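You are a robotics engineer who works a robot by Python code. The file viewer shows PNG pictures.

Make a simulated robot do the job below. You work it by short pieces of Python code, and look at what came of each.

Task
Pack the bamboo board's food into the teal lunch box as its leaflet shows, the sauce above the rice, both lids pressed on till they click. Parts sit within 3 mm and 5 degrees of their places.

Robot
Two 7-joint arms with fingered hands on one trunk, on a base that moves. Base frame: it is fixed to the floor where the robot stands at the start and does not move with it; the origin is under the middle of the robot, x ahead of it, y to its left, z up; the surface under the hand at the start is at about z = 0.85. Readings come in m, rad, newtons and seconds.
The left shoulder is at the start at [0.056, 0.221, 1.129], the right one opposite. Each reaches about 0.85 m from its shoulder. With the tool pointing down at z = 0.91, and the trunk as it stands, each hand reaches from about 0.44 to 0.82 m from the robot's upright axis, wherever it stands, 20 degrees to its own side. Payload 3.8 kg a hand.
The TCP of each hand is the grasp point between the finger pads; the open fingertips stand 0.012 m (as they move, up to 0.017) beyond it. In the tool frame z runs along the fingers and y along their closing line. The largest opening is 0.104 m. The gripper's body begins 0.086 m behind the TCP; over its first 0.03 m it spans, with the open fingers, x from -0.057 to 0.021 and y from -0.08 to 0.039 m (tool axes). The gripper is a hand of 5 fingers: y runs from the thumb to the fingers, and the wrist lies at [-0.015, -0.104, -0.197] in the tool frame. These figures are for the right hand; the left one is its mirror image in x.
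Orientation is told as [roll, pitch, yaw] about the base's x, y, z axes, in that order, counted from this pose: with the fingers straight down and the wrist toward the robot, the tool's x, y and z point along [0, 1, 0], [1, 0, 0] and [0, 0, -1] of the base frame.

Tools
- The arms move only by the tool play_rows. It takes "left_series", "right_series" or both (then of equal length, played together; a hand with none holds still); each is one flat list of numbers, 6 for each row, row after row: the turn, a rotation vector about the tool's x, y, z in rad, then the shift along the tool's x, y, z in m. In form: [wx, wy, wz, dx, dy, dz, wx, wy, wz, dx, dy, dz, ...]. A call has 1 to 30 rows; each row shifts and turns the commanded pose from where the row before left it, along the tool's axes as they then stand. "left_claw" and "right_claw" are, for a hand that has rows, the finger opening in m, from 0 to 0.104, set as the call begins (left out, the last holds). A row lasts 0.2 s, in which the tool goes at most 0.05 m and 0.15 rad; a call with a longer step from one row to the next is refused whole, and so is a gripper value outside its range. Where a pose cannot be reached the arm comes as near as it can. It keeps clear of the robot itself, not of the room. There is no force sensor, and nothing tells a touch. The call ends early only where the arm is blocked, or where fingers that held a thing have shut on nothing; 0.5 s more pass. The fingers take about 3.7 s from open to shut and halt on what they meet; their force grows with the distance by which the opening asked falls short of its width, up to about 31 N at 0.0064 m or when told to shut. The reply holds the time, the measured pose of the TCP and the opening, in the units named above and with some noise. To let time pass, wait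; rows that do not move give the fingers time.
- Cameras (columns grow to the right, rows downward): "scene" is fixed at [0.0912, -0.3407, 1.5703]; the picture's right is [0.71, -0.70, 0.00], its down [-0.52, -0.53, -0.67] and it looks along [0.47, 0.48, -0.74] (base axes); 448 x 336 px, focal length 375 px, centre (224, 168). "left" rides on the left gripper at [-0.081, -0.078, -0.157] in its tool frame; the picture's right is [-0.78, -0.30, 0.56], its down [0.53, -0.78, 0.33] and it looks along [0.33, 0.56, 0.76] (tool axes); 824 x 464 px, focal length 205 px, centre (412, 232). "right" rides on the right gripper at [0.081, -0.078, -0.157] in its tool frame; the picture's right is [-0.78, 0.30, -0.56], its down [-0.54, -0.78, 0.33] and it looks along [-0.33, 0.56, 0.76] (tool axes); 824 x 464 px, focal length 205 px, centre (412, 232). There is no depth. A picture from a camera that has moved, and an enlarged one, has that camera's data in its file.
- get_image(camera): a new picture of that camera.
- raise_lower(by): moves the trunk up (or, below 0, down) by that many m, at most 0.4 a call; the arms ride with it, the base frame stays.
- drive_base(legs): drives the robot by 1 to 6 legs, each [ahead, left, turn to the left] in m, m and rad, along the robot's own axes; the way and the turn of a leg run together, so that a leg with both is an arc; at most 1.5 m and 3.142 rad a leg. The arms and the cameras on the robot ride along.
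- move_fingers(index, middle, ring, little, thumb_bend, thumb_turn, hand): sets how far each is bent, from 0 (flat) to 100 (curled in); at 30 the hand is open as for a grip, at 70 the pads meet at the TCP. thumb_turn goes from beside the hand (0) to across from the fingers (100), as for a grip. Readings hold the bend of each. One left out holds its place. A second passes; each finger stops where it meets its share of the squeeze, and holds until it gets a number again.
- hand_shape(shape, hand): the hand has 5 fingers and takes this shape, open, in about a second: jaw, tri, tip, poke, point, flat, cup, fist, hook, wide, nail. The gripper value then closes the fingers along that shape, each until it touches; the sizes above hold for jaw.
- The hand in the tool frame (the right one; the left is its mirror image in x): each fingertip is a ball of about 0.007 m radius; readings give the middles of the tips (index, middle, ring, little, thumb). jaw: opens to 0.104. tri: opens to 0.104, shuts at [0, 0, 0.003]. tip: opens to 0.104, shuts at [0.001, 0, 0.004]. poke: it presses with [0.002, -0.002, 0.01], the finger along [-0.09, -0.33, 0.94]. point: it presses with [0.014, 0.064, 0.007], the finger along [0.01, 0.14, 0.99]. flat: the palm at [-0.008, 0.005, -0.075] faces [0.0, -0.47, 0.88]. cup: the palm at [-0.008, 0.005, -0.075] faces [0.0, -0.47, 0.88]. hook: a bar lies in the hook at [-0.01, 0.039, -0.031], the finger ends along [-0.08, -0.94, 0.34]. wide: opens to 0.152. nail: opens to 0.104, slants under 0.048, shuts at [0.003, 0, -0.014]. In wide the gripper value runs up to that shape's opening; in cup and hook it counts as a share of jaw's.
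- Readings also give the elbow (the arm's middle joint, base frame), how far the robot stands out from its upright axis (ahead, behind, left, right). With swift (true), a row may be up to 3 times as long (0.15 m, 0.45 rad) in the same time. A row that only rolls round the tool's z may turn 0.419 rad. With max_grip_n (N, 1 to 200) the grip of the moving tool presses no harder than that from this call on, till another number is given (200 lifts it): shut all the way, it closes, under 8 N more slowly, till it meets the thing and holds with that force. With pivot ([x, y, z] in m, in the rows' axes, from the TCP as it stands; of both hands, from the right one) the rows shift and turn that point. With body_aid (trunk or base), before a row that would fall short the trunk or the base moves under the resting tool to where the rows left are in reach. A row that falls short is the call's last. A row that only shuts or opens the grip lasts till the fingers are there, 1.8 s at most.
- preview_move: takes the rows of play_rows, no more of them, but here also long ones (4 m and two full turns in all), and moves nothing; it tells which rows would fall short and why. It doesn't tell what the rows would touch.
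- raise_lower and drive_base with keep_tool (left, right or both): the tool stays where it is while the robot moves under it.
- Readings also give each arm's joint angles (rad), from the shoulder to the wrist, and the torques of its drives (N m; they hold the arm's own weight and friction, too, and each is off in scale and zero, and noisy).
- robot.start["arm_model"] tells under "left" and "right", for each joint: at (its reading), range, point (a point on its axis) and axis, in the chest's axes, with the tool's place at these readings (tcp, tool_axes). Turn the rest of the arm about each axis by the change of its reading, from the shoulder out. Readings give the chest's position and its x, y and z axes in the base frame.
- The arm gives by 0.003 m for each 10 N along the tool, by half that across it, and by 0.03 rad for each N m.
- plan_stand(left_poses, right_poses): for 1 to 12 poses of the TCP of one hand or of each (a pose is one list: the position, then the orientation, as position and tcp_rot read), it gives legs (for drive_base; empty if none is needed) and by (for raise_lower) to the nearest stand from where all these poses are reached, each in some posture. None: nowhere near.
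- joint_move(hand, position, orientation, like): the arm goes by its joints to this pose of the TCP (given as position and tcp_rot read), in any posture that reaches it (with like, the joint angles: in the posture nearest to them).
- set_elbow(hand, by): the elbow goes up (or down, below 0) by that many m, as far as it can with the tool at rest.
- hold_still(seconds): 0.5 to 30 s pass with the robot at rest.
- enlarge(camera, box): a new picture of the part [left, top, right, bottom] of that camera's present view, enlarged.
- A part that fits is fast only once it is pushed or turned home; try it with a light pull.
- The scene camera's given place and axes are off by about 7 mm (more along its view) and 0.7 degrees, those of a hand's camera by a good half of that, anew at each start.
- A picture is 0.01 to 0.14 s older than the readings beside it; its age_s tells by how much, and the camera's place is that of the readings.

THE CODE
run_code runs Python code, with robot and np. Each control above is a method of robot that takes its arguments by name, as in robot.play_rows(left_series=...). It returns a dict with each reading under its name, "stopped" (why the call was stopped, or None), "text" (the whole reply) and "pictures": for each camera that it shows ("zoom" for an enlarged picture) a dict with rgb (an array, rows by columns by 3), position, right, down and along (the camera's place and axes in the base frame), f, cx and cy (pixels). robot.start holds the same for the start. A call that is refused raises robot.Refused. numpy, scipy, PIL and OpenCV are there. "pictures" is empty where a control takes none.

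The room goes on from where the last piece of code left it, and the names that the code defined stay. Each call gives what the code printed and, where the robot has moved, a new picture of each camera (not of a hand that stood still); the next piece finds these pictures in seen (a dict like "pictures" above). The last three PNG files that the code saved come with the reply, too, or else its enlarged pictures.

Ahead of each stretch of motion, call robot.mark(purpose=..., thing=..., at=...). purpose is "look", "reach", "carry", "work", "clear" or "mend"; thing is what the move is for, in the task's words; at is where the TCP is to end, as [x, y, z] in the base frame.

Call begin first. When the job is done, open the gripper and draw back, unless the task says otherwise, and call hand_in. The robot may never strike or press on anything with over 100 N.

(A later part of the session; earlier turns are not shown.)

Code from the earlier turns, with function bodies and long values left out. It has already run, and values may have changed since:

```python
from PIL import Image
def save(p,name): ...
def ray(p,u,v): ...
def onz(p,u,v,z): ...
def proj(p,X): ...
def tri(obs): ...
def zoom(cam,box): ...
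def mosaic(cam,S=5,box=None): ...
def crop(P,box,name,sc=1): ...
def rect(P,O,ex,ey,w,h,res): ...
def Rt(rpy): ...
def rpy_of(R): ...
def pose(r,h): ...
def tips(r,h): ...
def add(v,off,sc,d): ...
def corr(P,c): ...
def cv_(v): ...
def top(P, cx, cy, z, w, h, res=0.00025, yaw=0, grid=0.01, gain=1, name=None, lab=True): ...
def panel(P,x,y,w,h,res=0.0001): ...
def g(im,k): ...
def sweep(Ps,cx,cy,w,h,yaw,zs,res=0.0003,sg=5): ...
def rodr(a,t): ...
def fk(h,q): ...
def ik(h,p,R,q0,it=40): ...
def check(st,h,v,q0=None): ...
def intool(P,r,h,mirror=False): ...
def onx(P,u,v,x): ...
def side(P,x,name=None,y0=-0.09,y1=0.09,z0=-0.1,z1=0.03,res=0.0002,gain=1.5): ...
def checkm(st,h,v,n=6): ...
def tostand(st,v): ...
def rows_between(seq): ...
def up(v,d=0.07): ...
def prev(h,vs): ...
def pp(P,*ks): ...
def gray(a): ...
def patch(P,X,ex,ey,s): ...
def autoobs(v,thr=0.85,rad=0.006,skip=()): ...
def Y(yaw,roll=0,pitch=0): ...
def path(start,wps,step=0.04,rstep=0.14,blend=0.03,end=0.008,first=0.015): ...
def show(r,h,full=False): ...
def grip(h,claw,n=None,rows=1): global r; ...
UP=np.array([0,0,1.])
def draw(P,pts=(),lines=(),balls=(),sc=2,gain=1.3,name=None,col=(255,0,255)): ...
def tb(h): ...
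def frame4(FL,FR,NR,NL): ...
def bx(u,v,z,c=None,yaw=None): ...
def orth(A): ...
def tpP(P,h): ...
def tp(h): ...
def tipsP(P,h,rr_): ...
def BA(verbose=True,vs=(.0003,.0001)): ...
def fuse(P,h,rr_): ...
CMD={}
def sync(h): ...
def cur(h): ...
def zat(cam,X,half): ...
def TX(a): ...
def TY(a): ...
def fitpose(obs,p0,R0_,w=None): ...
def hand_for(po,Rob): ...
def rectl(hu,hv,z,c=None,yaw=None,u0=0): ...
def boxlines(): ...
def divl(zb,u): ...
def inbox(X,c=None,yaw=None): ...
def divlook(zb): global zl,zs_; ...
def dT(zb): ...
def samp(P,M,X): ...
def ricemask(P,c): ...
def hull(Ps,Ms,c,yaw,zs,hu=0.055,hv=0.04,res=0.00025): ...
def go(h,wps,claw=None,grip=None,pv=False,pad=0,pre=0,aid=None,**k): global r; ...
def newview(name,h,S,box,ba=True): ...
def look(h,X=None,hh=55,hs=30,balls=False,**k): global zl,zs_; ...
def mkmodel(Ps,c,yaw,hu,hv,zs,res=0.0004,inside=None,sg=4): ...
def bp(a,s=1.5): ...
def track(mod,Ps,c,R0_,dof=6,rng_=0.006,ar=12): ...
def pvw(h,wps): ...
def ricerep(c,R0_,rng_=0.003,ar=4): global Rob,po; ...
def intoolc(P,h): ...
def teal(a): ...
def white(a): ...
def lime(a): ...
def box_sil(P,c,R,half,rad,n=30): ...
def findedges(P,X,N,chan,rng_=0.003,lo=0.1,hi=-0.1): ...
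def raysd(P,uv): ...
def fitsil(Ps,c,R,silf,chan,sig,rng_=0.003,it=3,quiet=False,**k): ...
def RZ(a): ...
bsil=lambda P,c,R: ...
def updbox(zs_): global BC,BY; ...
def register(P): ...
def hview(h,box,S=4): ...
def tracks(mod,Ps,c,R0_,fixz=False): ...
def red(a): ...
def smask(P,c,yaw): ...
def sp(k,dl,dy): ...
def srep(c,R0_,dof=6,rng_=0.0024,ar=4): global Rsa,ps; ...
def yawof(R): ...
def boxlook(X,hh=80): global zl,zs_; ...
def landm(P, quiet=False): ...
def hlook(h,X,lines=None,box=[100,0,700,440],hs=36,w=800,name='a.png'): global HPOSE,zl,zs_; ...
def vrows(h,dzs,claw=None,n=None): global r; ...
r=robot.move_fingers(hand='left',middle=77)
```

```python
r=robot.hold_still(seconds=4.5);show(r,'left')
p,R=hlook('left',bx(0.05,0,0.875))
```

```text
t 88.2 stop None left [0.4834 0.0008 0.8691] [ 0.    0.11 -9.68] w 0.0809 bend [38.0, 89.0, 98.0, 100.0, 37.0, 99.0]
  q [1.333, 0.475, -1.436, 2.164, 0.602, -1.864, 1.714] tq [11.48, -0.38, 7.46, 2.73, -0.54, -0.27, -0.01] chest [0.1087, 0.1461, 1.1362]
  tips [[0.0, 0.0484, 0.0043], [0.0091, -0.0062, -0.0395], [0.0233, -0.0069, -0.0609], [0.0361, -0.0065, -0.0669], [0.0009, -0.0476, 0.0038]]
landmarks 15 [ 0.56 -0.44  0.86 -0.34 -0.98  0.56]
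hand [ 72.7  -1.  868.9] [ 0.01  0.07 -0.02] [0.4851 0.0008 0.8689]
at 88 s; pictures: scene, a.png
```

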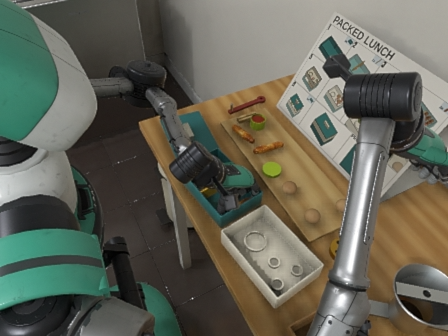

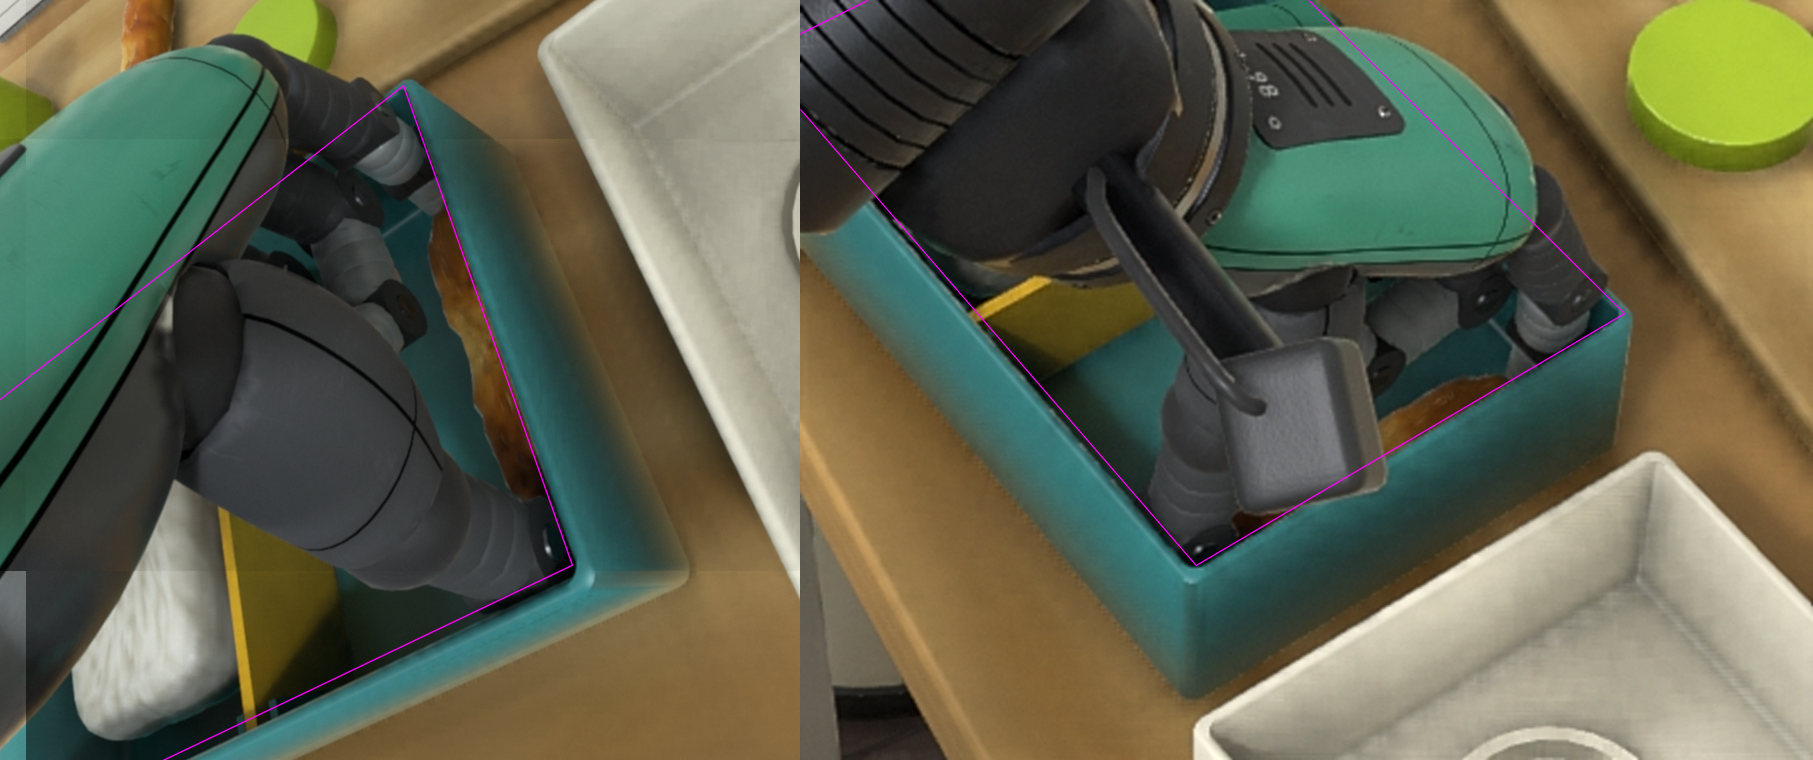

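```python
for i in range(5):
    r=robot.move_fingers(hand='left',middle=78);print(r['clock'],r['left_bend'],r['left_fingertips'][1],r['left_gripper_width'])
    if r['left_bend'][1]<=79: break
print(r['text'])
p,R=hlook('left',bx(0.05,0,0.875))
```

```text
89.1 [38.0, 87.0, 98.0, 100.0, 37.0, 99.0] [0.0084, -0.0084, -0.0346] 0.0809
90.0 [38.0, 86.0, 98.0, 100.0, 37.0, 99.0] [0.0091, -0.0088, -0.0304] 0.0809
90.9 [38.0, 84.0, 98.0, 100.0, 37.0, 99.0] [0.008, -0.0085, -0.0279] 0.0809
91.8 [38.0, 83.0, 98.0, 100.0, 37.0, 99.0] [0.0083, -0.0094, -0.0236] 0.0809
92.7 [38.0, 81.0, 98.0, 100.0, 37.0, 99.0] [0.0092, -0.0094, -0.0201] 0.0809
clock: 92.7
left_position: [0.4834, 0.0008, 0.8691]
left_tcp_rot: [0.0, 0.002, -0.169]
left_gripper_width: 0.0809
left_shape: fingers
left_bend: [38.0, 81.0, 98.0, 100.0, 37.0, 99.0]
left_fingertips: [[0.0, 0.0484, 0.0043], [0.0092, -0.0094, -0.0201], [0.0233, -0.0069, -0.0609], [0.0361, -0.0065, -0.0669], [0.0009, -0.0476, 0.0038]]
left_joint angles: [1.333, 0.475, -1.436, 2.164, 0.602, -1.864, 1.714]
left_joint torques: [11.47, -0.22, 7.47, 3.19, -0.53, -0.32, -0.02]
left_elbow: [0.5003, 0.336, 1.0298]
right_position: [0.543, -0.2544, 1.1253]
right_tcp_rot: [-0.001, 0.003, -0.389]
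right_gripper_width: 0.1035
right_shape: jaw
right_bend: [30.0, 30.0, 30.0, 30.0, 30.0, 97.0]
right_fingertips: [[0.0063, 0.0578, 0.0027], [-0.0112, 0.0583, 0.004], [-0.0277, 0.0589, -0.0009], [-0.0431, 0.0569, -0.019], [0.0, -0.0592, 0.0023]]
right_joint angles: [1.616, 0.761, -0.836, 1.703, -2.079, 1.77, -2.45]
right_joint torques: [13.76, -0.34, 7.0, 0.54, -0.42, -0.6, 0.0]
right_elbow: [0.2002, -0.328, 1.1225]
trunk travel left (down, up): [-0.209, 0.248]
robot x, y, heading: [0.0938, 0.1514, -0.386]
stands out: [0.646, 0.364, 0.386, 0.487]
chest position: [0.1087, 0.1461, 1.1362]
chest axes: [[0.9131, -0.3749, -0.1604], [0.3799, 0.925, 0.0], [0.1484, -0.061, 0.987]]
landmarks 15 [ 0.57 -0.45  0.87 -0.34 -1.    0.56]
hand [ 72.7  -1.  868.9] [ 0.01  0.07 -0.02] [0.4852 0.0008 0.8689]
at 93 s; pictures: scene, a.png
```

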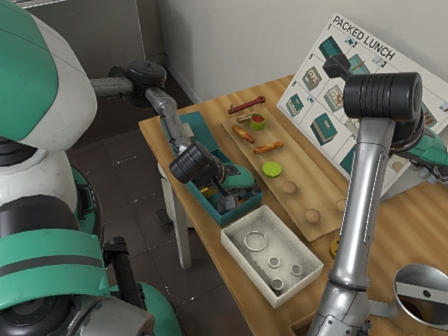

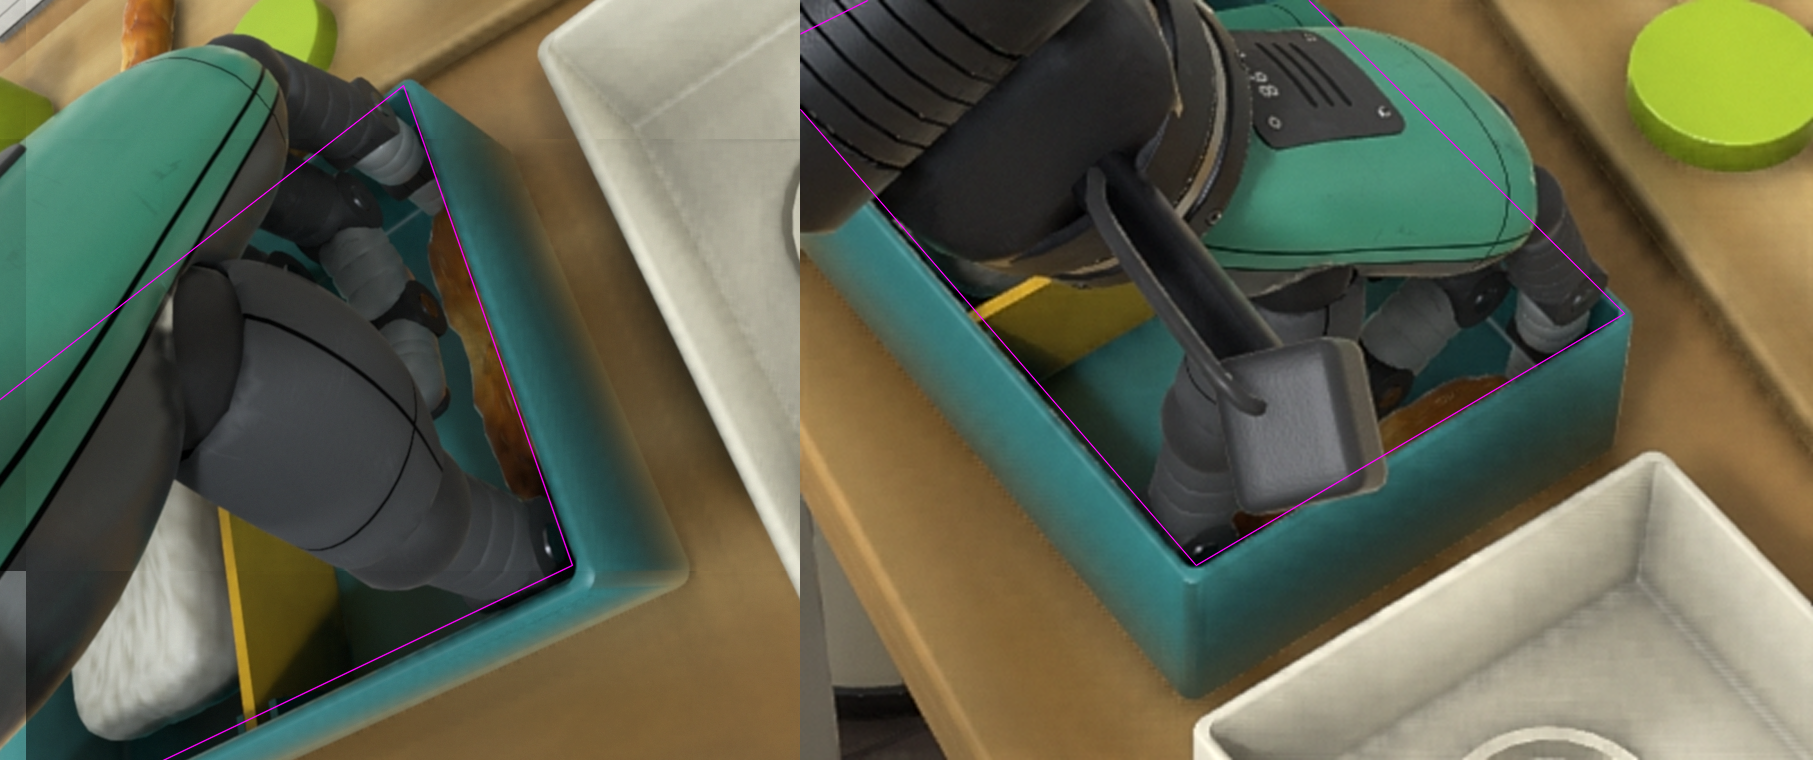

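```python
for i in range(4):
    r=robot.move_fingers(hand='left',middle=74);print(r['clock'],r['left_bend'],r['left_fingertips'][1],r['left_gripper_width'],r['left_joint torques'])
    if r['left_fingertips'][1][2]>=-0.0085: break
p,R=hlook('left',bx(0.05,0,0.875))
```

```text
93.6 [38.0, 79.0, 98.0, 100.0, 37.0, 99.0] [0.0091, -0.0067, -0.0153] 0.0809 [11.53, -0.3, 8.02, 2.99, -0.65, -0.39, 0.05]
94.5 [38.0, 78.0, 98.0, 100.0, 37.0, 99.0] [0.0101, -0.0048, -0.0124] 0.0809 [11.73, -0.12, 7.45, 3.31, -0.6, -0.28, 0.03]
95.4 [38.0, 76.0, 98.0, 100.0, 37.0, 99.0] [0.0104, -0.0043, -0.0078] 0.0809 [11.47, -0.61, 7.43, 3.04, -0.63, -0.28, 0.0]
landmarks 14 [ 0.48 -0.44  0.67 -0.37 -0.96  0.54]
hand [ 72.6  -1.  868.9] [0.   0.07 0.01] [0.4852 0.0009 0.8689]
at 95 s; pictures: scene, a.png
```

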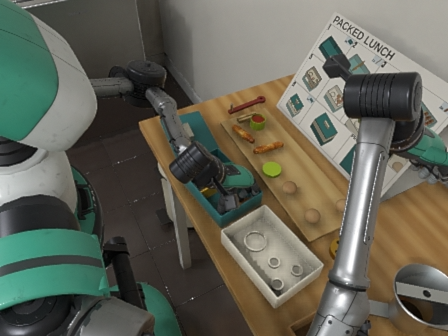

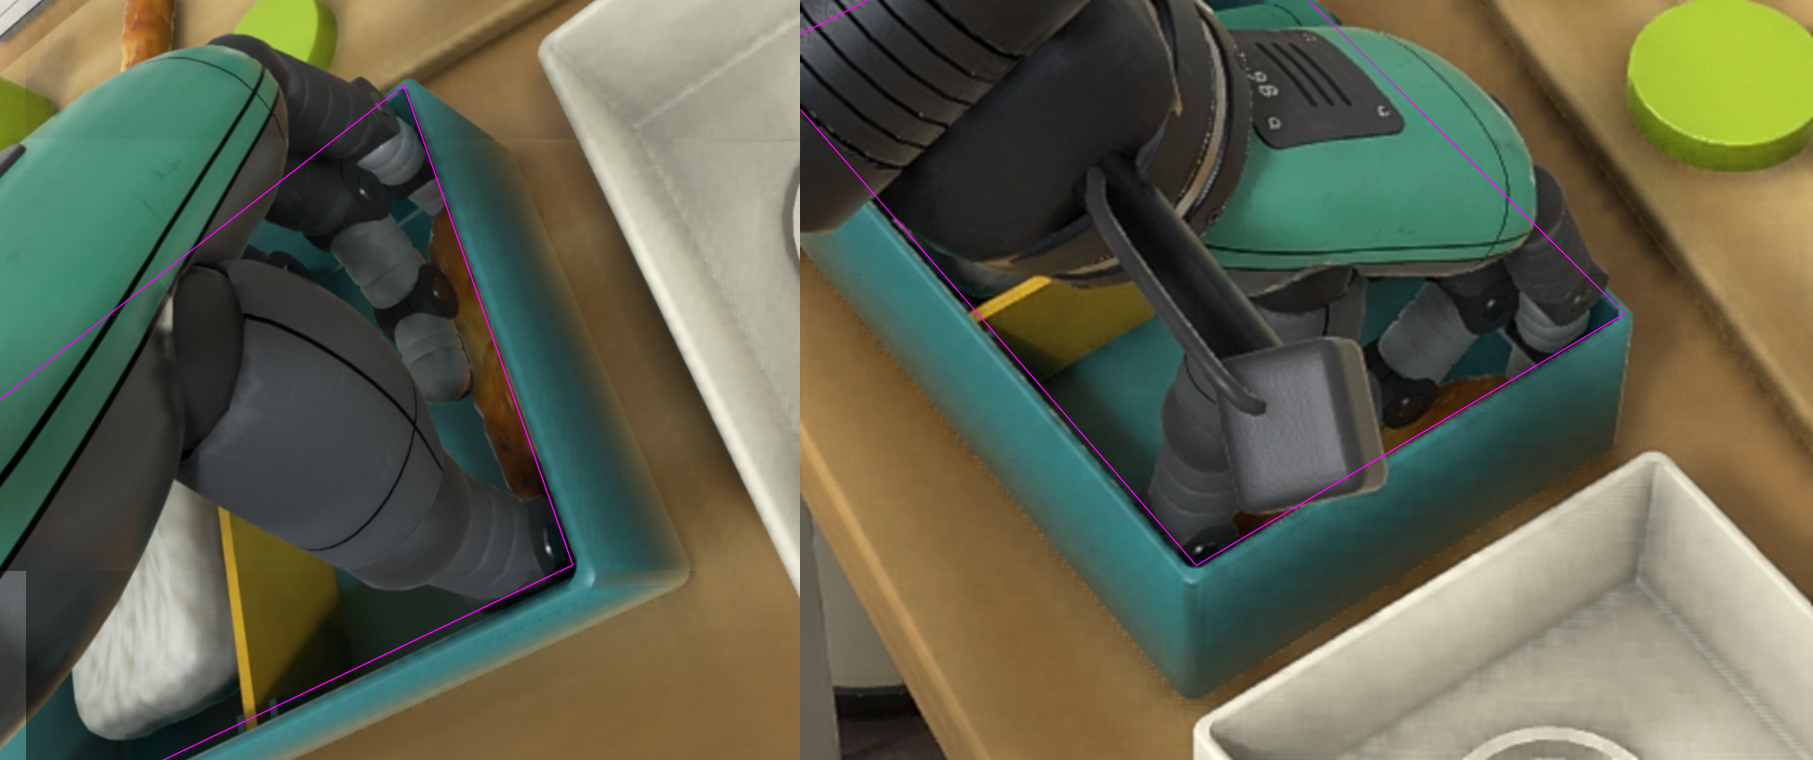

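```python
def qlook():
    zl=zat('left',cur('left')[0],75);a=draw(zl,sc=1.3,gain=2.0,lines=boxlines()[:1])[:,200:-200]
    z=zat('scene',bx(0.06,0,0.875),26);b=draw(z,sc=a.shape[0]/336,gain=1.6,lines=boxlines()[:1])
    return np.hstack([a,b])
a=qlook()
p,R=CMD['left'];go('left',[(p+UP*0.004+(bx(-0.002,0,0)-bx(0,0,0)),R)],step=0.003,end=0.004,first=0.004)
b=qlook()
r=robot.move_fingers(hand='left',middle=72);show(r,'left')
c=qlook();Image.fromarray(np.vstack([a,b,c])).save('a.png')
```

```text
t 96.2 stop None left [0.4852 0.0035 0.8726] [ 0.    0.11 -9.68] w 0.0808 bend [38.0, 76.0, 98.0, 100.0, 37.0, 98.0]
  q [1.337, 0.483, -1.428, 2.173, 0.609, -1.869, 1.709] tq [12.38, -0.41, 8.52, 3.71, -0.98, -0.38, 0.09] chest [0.109, 0.1461, 1.1362]
  tips [[0.0, 0.0484, 0.0043], [0.0104, -0.0043, -0.0078], [0.0233, -0.0069, -0.0609], [0.0361, -0.0065, -0.0669], [0.0004, -0.0488, 0.0052]]
  rows 2 err mm [ 0.2 -1.5 -0.6] [0.07 0.09 0.02]
t 97.5 stop None left [0.4852 0.0035 0.8725] [ 0.    0.   -9.68] w 0.0808 bend [38.0, 74.0, 98.0, 100.0, 36.0, 98.0]
  q [1.337, 0.482, -1.429, 2.173, 0.607, -1.869, 1.71] tq [12.75, -0.81, 8.97, 3.34, -0.93, -0.41, 0.07] chest [0.109, 0.146, 1.1362]
  tips [[0.0, 0.0484, 0.0043], [0.0098, 0.0, -0.003], [0.0233, -0.0069, -0.0609], [0.0361, -0.0065, -0.0669], [-0.0005, -0.0477, 0.0042]]
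at 98 s; pictures: scene, left, a.png
```

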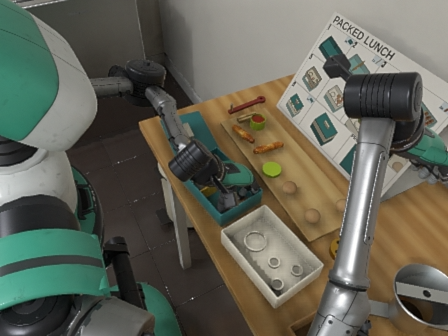

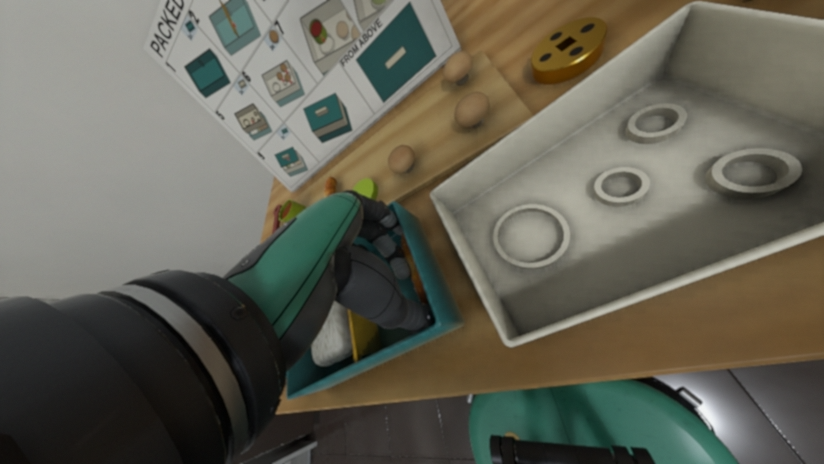

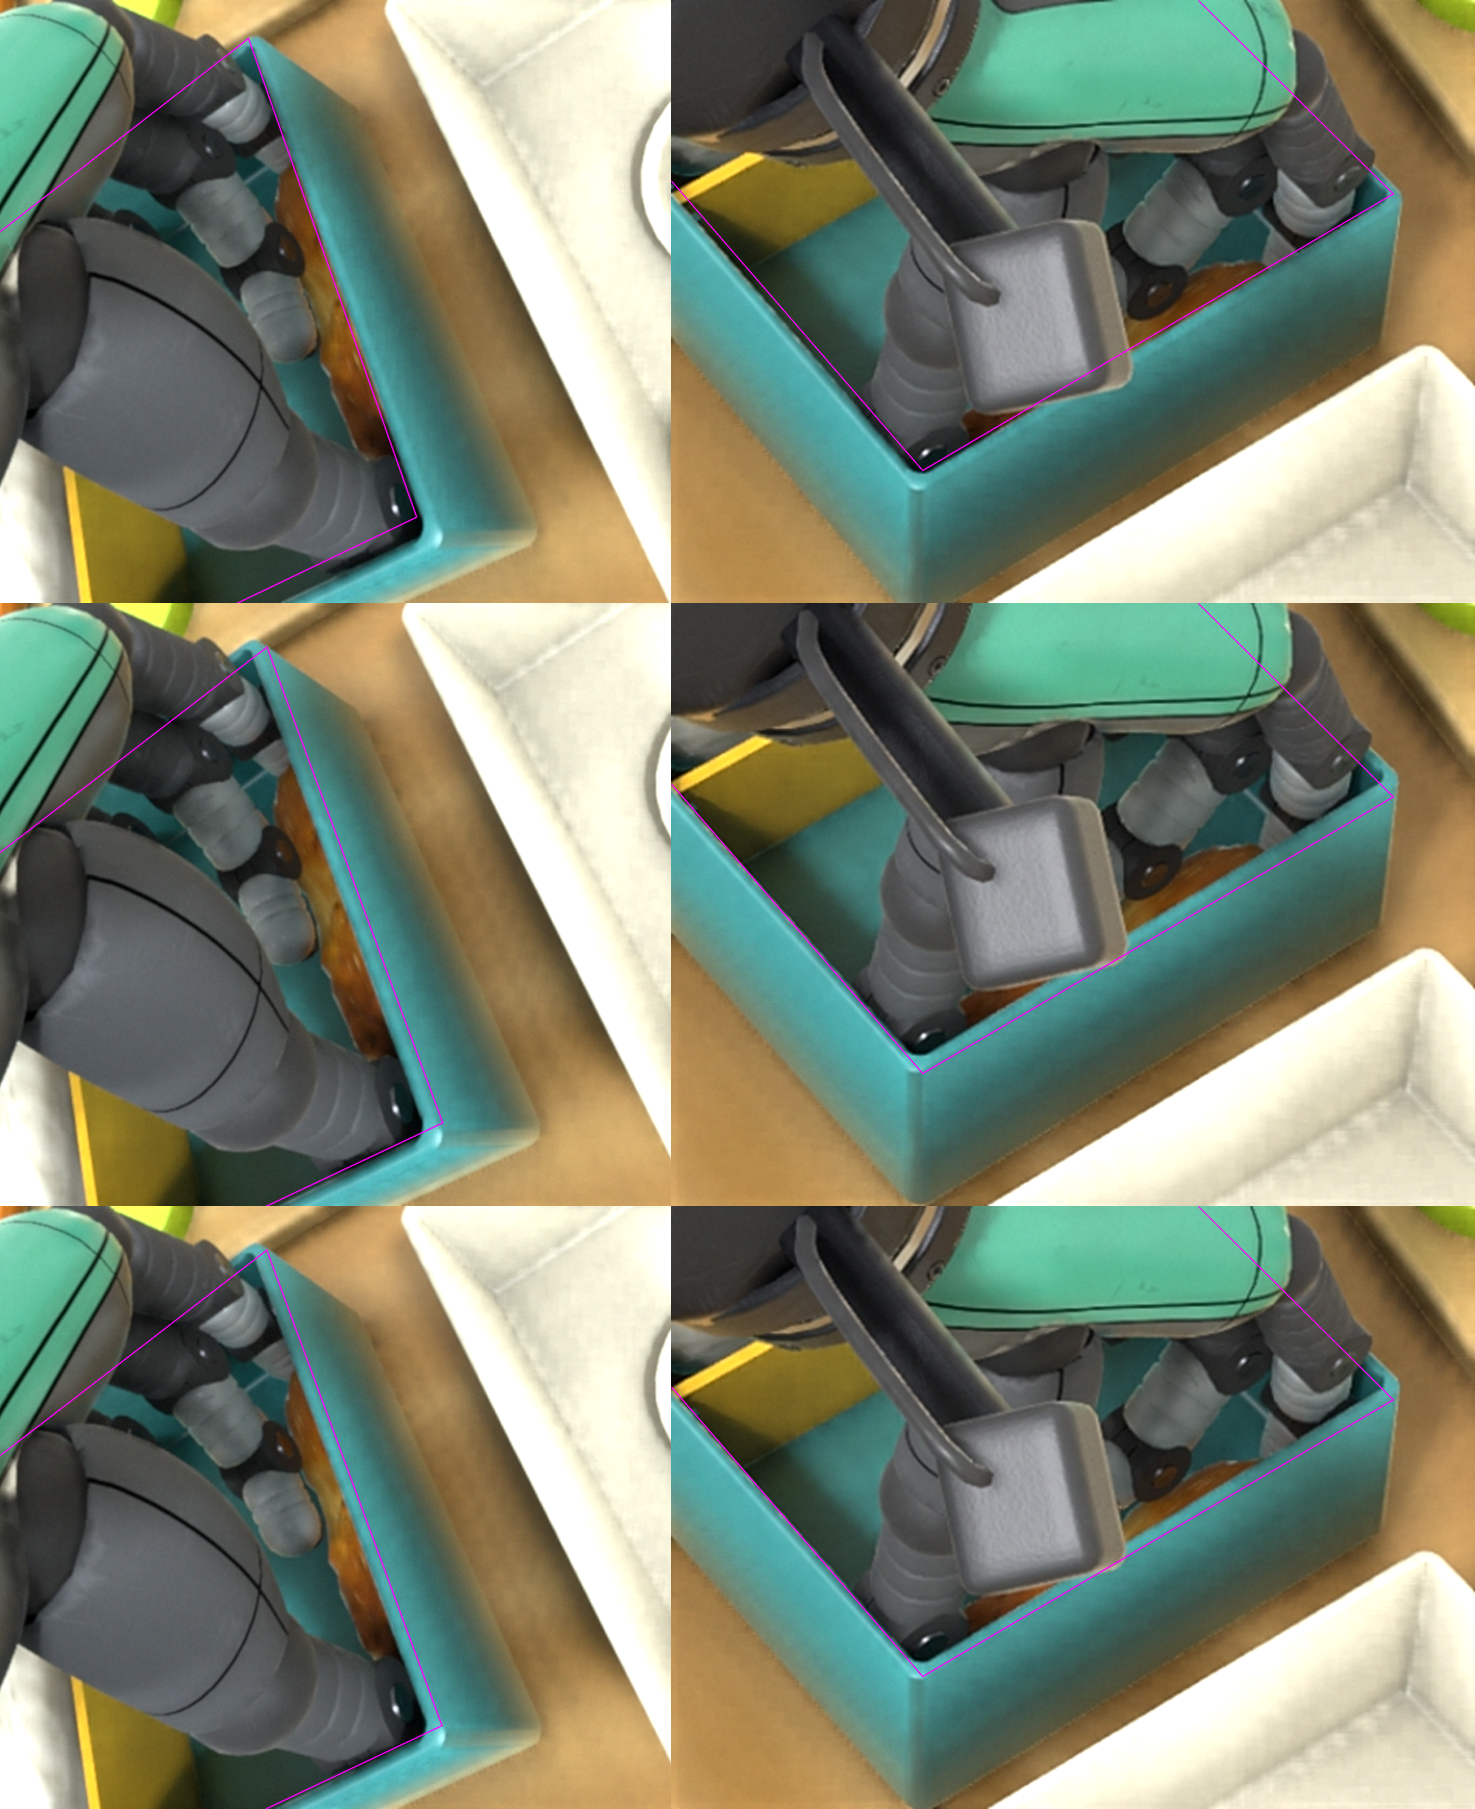

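```python
robot.mark(purpose='mend',thing='lunch box',at=list(bx(0.065,0,0.875)))
vrows('left',[-0.002,-0.0015],n=200)
r=robot.move_fingers(hand='left',index=39.6,thumb_bend=39.6);show(r,'left')
a=qlook();Image.fromarray(a).save('a.png')
```

```text
t 98.4 stop None left [0.4865 0.0042 0.8709] [-0.06 -0.23 -9.68] w 0.0812 bend [38.0, 72.0, 98.0, 100.0, 36.0, 98.0]
  q [1.333, 0.485, -1.433, 2.173, 0.6, -1.866, 1.71] tq [10.7, 0.24, 7.95, 3.66, -0.31, -0.4, -0.02] chest [0.1089, 0.146, 1.1363]
  tips [[0.0, 0.0484, 0.0043], [0.0108, 0.0031, 0.0008], [0.0233, -0.0069, -0.0609], [0.0361, -0.0065, -0.0669], [-0.0005, -0.0477, 0.0042]]
t 100.4 stop None left [0.4856 0.0056 0.8704] [-0.06 -0.23 -9.57] w 0.0793 bend [38.0, 72.0, 98.0, 100.0, 42.0, 100.0]
  q [1.332, 0.487, -1.433, 2.178, 0.6, -1.868, 1.712] tq [12.53, -0.33, 8.49, 3.23, -0.76, -0.2, -0.03] chest [0.1088, 0.1462, 1.1362]
  tips [[-0.0106, 0.048, 0.0052], [0.0108, 0.0031, 0.0008], [0.0233, -0.0069, -0.0609], [0.0361, -0.0065, -0.0669], [0.0045, -0.0443, 0.0025]]
at 100 s; pictures: scene, a.png
```

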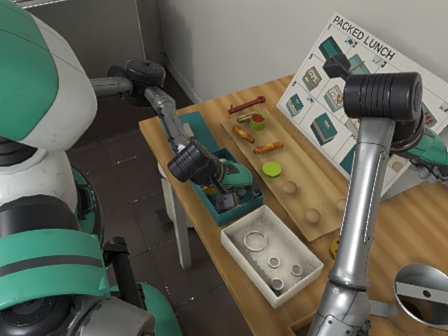

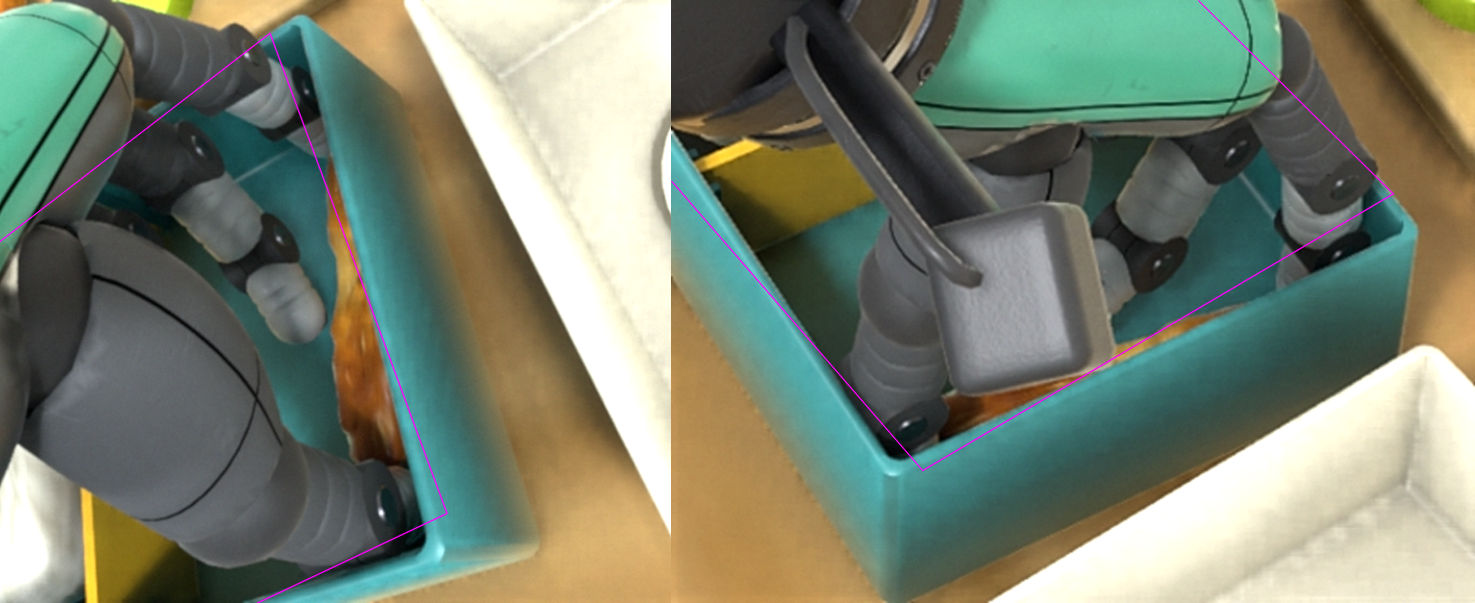

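```python
import inspect
zs1=zat('scene',bx(0,0,0.875),50)
zs2=zat('scene',bx(0.06,0,0.875),28)
zl=zat('left',cur('left')[0],90)
Image.fromarray(np.hstack([draw(zs1,sc=2.1,gain=1.4,lines=boxlines()[:1]),draw(zs2,sc=2.1,gain=1.6)])).save('a.png')
Image.fromarray(draw(zl,sc=2,gain=2.0)).save('b.png')
P=robot.get_image(camera='right')['pictures']['right'];Image.fromarray(P['rgb']).resize((1648,928)).save('c.png')
print(r['text'])
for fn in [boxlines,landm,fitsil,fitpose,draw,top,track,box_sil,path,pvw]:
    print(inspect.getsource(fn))
```

```text
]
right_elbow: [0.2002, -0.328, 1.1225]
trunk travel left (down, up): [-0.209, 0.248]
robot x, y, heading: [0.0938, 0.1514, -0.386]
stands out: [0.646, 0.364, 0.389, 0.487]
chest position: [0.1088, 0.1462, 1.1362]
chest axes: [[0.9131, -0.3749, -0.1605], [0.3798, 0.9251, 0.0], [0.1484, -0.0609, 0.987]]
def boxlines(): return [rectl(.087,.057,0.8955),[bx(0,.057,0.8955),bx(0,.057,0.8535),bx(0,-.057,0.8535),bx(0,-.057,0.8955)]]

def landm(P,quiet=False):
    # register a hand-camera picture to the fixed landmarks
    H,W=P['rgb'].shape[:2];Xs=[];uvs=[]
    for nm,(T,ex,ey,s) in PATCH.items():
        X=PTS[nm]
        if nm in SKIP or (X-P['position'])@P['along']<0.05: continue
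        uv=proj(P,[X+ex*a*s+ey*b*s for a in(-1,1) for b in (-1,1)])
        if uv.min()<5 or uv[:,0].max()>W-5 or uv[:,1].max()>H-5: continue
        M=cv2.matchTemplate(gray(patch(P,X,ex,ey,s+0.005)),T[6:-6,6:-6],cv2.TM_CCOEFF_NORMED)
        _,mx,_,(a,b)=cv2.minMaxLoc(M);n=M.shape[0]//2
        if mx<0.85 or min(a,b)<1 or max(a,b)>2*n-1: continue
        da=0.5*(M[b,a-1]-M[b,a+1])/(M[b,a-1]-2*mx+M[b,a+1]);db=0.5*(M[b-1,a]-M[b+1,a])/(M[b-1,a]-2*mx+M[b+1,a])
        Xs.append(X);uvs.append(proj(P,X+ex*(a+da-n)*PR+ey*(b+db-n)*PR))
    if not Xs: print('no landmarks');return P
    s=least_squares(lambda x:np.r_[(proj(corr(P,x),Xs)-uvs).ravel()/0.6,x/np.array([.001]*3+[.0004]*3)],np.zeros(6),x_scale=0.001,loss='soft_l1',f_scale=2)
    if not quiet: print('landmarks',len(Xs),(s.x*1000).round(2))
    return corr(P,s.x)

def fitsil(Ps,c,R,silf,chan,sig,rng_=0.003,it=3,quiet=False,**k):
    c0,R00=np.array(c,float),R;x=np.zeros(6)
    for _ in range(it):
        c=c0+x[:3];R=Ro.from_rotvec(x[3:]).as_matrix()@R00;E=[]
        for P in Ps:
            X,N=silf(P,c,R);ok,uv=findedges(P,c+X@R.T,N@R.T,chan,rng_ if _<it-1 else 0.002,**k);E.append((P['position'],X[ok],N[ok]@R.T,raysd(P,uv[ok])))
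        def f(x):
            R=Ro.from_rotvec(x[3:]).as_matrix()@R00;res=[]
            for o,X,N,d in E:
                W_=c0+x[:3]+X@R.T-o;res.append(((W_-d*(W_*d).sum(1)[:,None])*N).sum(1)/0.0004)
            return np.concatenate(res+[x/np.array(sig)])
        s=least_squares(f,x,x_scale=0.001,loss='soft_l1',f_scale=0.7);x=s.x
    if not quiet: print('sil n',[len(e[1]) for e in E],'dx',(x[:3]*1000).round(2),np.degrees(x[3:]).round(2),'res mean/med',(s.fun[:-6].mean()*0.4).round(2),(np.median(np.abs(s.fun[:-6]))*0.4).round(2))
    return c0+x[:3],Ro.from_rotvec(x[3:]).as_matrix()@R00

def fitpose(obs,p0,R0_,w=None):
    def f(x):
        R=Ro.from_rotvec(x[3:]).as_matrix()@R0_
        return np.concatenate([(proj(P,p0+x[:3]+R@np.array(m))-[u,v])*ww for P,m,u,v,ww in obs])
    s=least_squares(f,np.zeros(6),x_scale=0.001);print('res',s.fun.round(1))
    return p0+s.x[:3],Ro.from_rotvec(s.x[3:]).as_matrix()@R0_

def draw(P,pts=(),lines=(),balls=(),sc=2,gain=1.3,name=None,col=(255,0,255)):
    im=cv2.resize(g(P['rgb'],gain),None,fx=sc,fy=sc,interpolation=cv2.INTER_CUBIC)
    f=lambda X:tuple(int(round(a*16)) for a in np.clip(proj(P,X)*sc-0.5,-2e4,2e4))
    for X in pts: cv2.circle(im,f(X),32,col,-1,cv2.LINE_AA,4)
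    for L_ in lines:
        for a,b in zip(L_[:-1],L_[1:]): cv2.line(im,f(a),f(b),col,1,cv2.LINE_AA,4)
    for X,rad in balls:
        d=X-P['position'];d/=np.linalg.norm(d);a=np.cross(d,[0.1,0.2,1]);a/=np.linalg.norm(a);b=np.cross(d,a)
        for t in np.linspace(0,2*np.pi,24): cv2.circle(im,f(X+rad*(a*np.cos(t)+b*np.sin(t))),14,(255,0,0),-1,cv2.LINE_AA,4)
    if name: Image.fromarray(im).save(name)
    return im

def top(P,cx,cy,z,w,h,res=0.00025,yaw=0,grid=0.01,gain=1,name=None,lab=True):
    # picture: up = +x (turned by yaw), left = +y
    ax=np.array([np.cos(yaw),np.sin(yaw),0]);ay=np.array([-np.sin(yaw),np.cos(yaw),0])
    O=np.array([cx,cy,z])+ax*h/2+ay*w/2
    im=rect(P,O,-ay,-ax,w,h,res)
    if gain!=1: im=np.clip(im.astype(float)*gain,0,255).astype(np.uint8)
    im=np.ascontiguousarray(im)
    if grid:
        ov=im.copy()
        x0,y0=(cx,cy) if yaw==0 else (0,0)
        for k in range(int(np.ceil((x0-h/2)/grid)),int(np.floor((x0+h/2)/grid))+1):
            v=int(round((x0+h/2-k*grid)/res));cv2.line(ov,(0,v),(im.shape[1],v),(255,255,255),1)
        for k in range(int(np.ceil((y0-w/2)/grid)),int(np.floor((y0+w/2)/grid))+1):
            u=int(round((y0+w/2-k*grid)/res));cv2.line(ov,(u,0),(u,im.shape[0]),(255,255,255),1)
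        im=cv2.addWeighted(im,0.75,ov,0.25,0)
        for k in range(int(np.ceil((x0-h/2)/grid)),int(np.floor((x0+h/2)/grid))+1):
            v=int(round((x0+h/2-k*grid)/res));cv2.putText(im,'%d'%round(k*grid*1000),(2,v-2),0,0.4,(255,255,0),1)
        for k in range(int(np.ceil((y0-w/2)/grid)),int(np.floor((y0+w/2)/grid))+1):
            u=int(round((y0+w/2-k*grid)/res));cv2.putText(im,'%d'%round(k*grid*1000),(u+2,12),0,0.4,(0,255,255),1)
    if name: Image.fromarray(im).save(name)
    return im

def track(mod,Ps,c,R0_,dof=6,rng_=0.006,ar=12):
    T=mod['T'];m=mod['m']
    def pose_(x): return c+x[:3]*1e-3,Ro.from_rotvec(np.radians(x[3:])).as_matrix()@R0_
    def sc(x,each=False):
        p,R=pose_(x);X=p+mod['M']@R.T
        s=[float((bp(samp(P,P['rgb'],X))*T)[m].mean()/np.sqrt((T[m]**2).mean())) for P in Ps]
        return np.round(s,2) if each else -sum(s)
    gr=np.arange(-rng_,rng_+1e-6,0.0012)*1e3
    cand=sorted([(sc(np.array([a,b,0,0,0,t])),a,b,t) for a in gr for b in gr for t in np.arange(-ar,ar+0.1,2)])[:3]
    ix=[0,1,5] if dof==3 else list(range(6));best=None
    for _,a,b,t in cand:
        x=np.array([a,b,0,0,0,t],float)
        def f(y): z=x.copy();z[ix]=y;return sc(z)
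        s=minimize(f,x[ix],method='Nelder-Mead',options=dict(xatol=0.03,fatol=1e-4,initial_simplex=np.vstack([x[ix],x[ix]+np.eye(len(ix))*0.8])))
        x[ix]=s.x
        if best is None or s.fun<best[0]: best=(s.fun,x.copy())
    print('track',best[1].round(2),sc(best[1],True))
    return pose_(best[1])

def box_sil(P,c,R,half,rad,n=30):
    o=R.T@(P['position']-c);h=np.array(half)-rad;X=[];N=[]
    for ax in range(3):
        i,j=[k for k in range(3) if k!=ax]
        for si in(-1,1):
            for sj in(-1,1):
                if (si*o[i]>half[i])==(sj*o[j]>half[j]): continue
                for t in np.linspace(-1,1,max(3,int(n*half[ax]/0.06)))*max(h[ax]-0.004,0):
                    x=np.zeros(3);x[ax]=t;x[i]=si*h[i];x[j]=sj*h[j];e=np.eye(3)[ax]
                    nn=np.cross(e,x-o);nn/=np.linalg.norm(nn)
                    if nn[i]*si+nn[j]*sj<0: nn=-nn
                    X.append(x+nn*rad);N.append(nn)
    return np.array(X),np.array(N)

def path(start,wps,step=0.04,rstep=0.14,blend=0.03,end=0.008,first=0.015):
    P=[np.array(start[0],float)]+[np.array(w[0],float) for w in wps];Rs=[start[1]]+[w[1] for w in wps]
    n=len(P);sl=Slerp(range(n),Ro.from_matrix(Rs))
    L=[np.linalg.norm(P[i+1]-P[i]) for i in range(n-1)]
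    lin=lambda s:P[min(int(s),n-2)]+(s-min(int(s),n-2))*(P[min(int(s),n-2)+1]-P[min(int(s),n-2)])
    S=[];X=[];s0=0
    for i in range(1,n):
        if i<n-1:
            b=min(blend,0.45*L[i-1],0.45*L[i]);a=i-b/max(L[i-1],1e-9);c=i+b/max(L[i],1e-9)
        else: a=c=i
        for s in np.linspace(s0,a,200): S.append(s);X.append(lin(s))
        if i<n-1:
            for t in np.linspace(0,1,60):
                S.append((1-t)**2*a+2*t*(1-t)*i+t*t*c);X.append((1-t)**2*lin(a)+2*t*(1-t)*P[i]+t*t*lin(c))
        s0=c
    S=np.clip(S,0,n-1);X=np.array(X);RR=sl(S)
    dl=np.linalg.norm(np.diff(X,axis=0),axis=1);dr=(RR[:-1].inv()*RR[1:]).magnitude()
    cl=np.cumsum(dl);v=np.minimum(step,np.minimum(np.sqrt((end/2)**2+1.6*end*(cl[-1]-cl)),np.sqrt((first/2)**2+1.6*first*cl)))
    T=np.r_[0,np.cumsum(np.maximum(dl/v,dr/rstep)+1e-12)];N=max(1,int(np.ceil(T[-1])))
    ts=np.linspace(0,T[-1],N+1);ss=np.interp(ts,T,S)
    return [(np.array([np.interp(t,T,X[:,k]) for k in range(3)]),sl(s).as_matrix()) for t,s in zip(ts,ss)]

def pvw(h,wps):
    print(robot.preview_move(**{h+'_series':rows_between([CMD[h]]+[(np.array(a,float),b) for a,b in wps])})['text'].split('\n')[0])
at 100 s; pictures: a.png, b.png, c.png
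```

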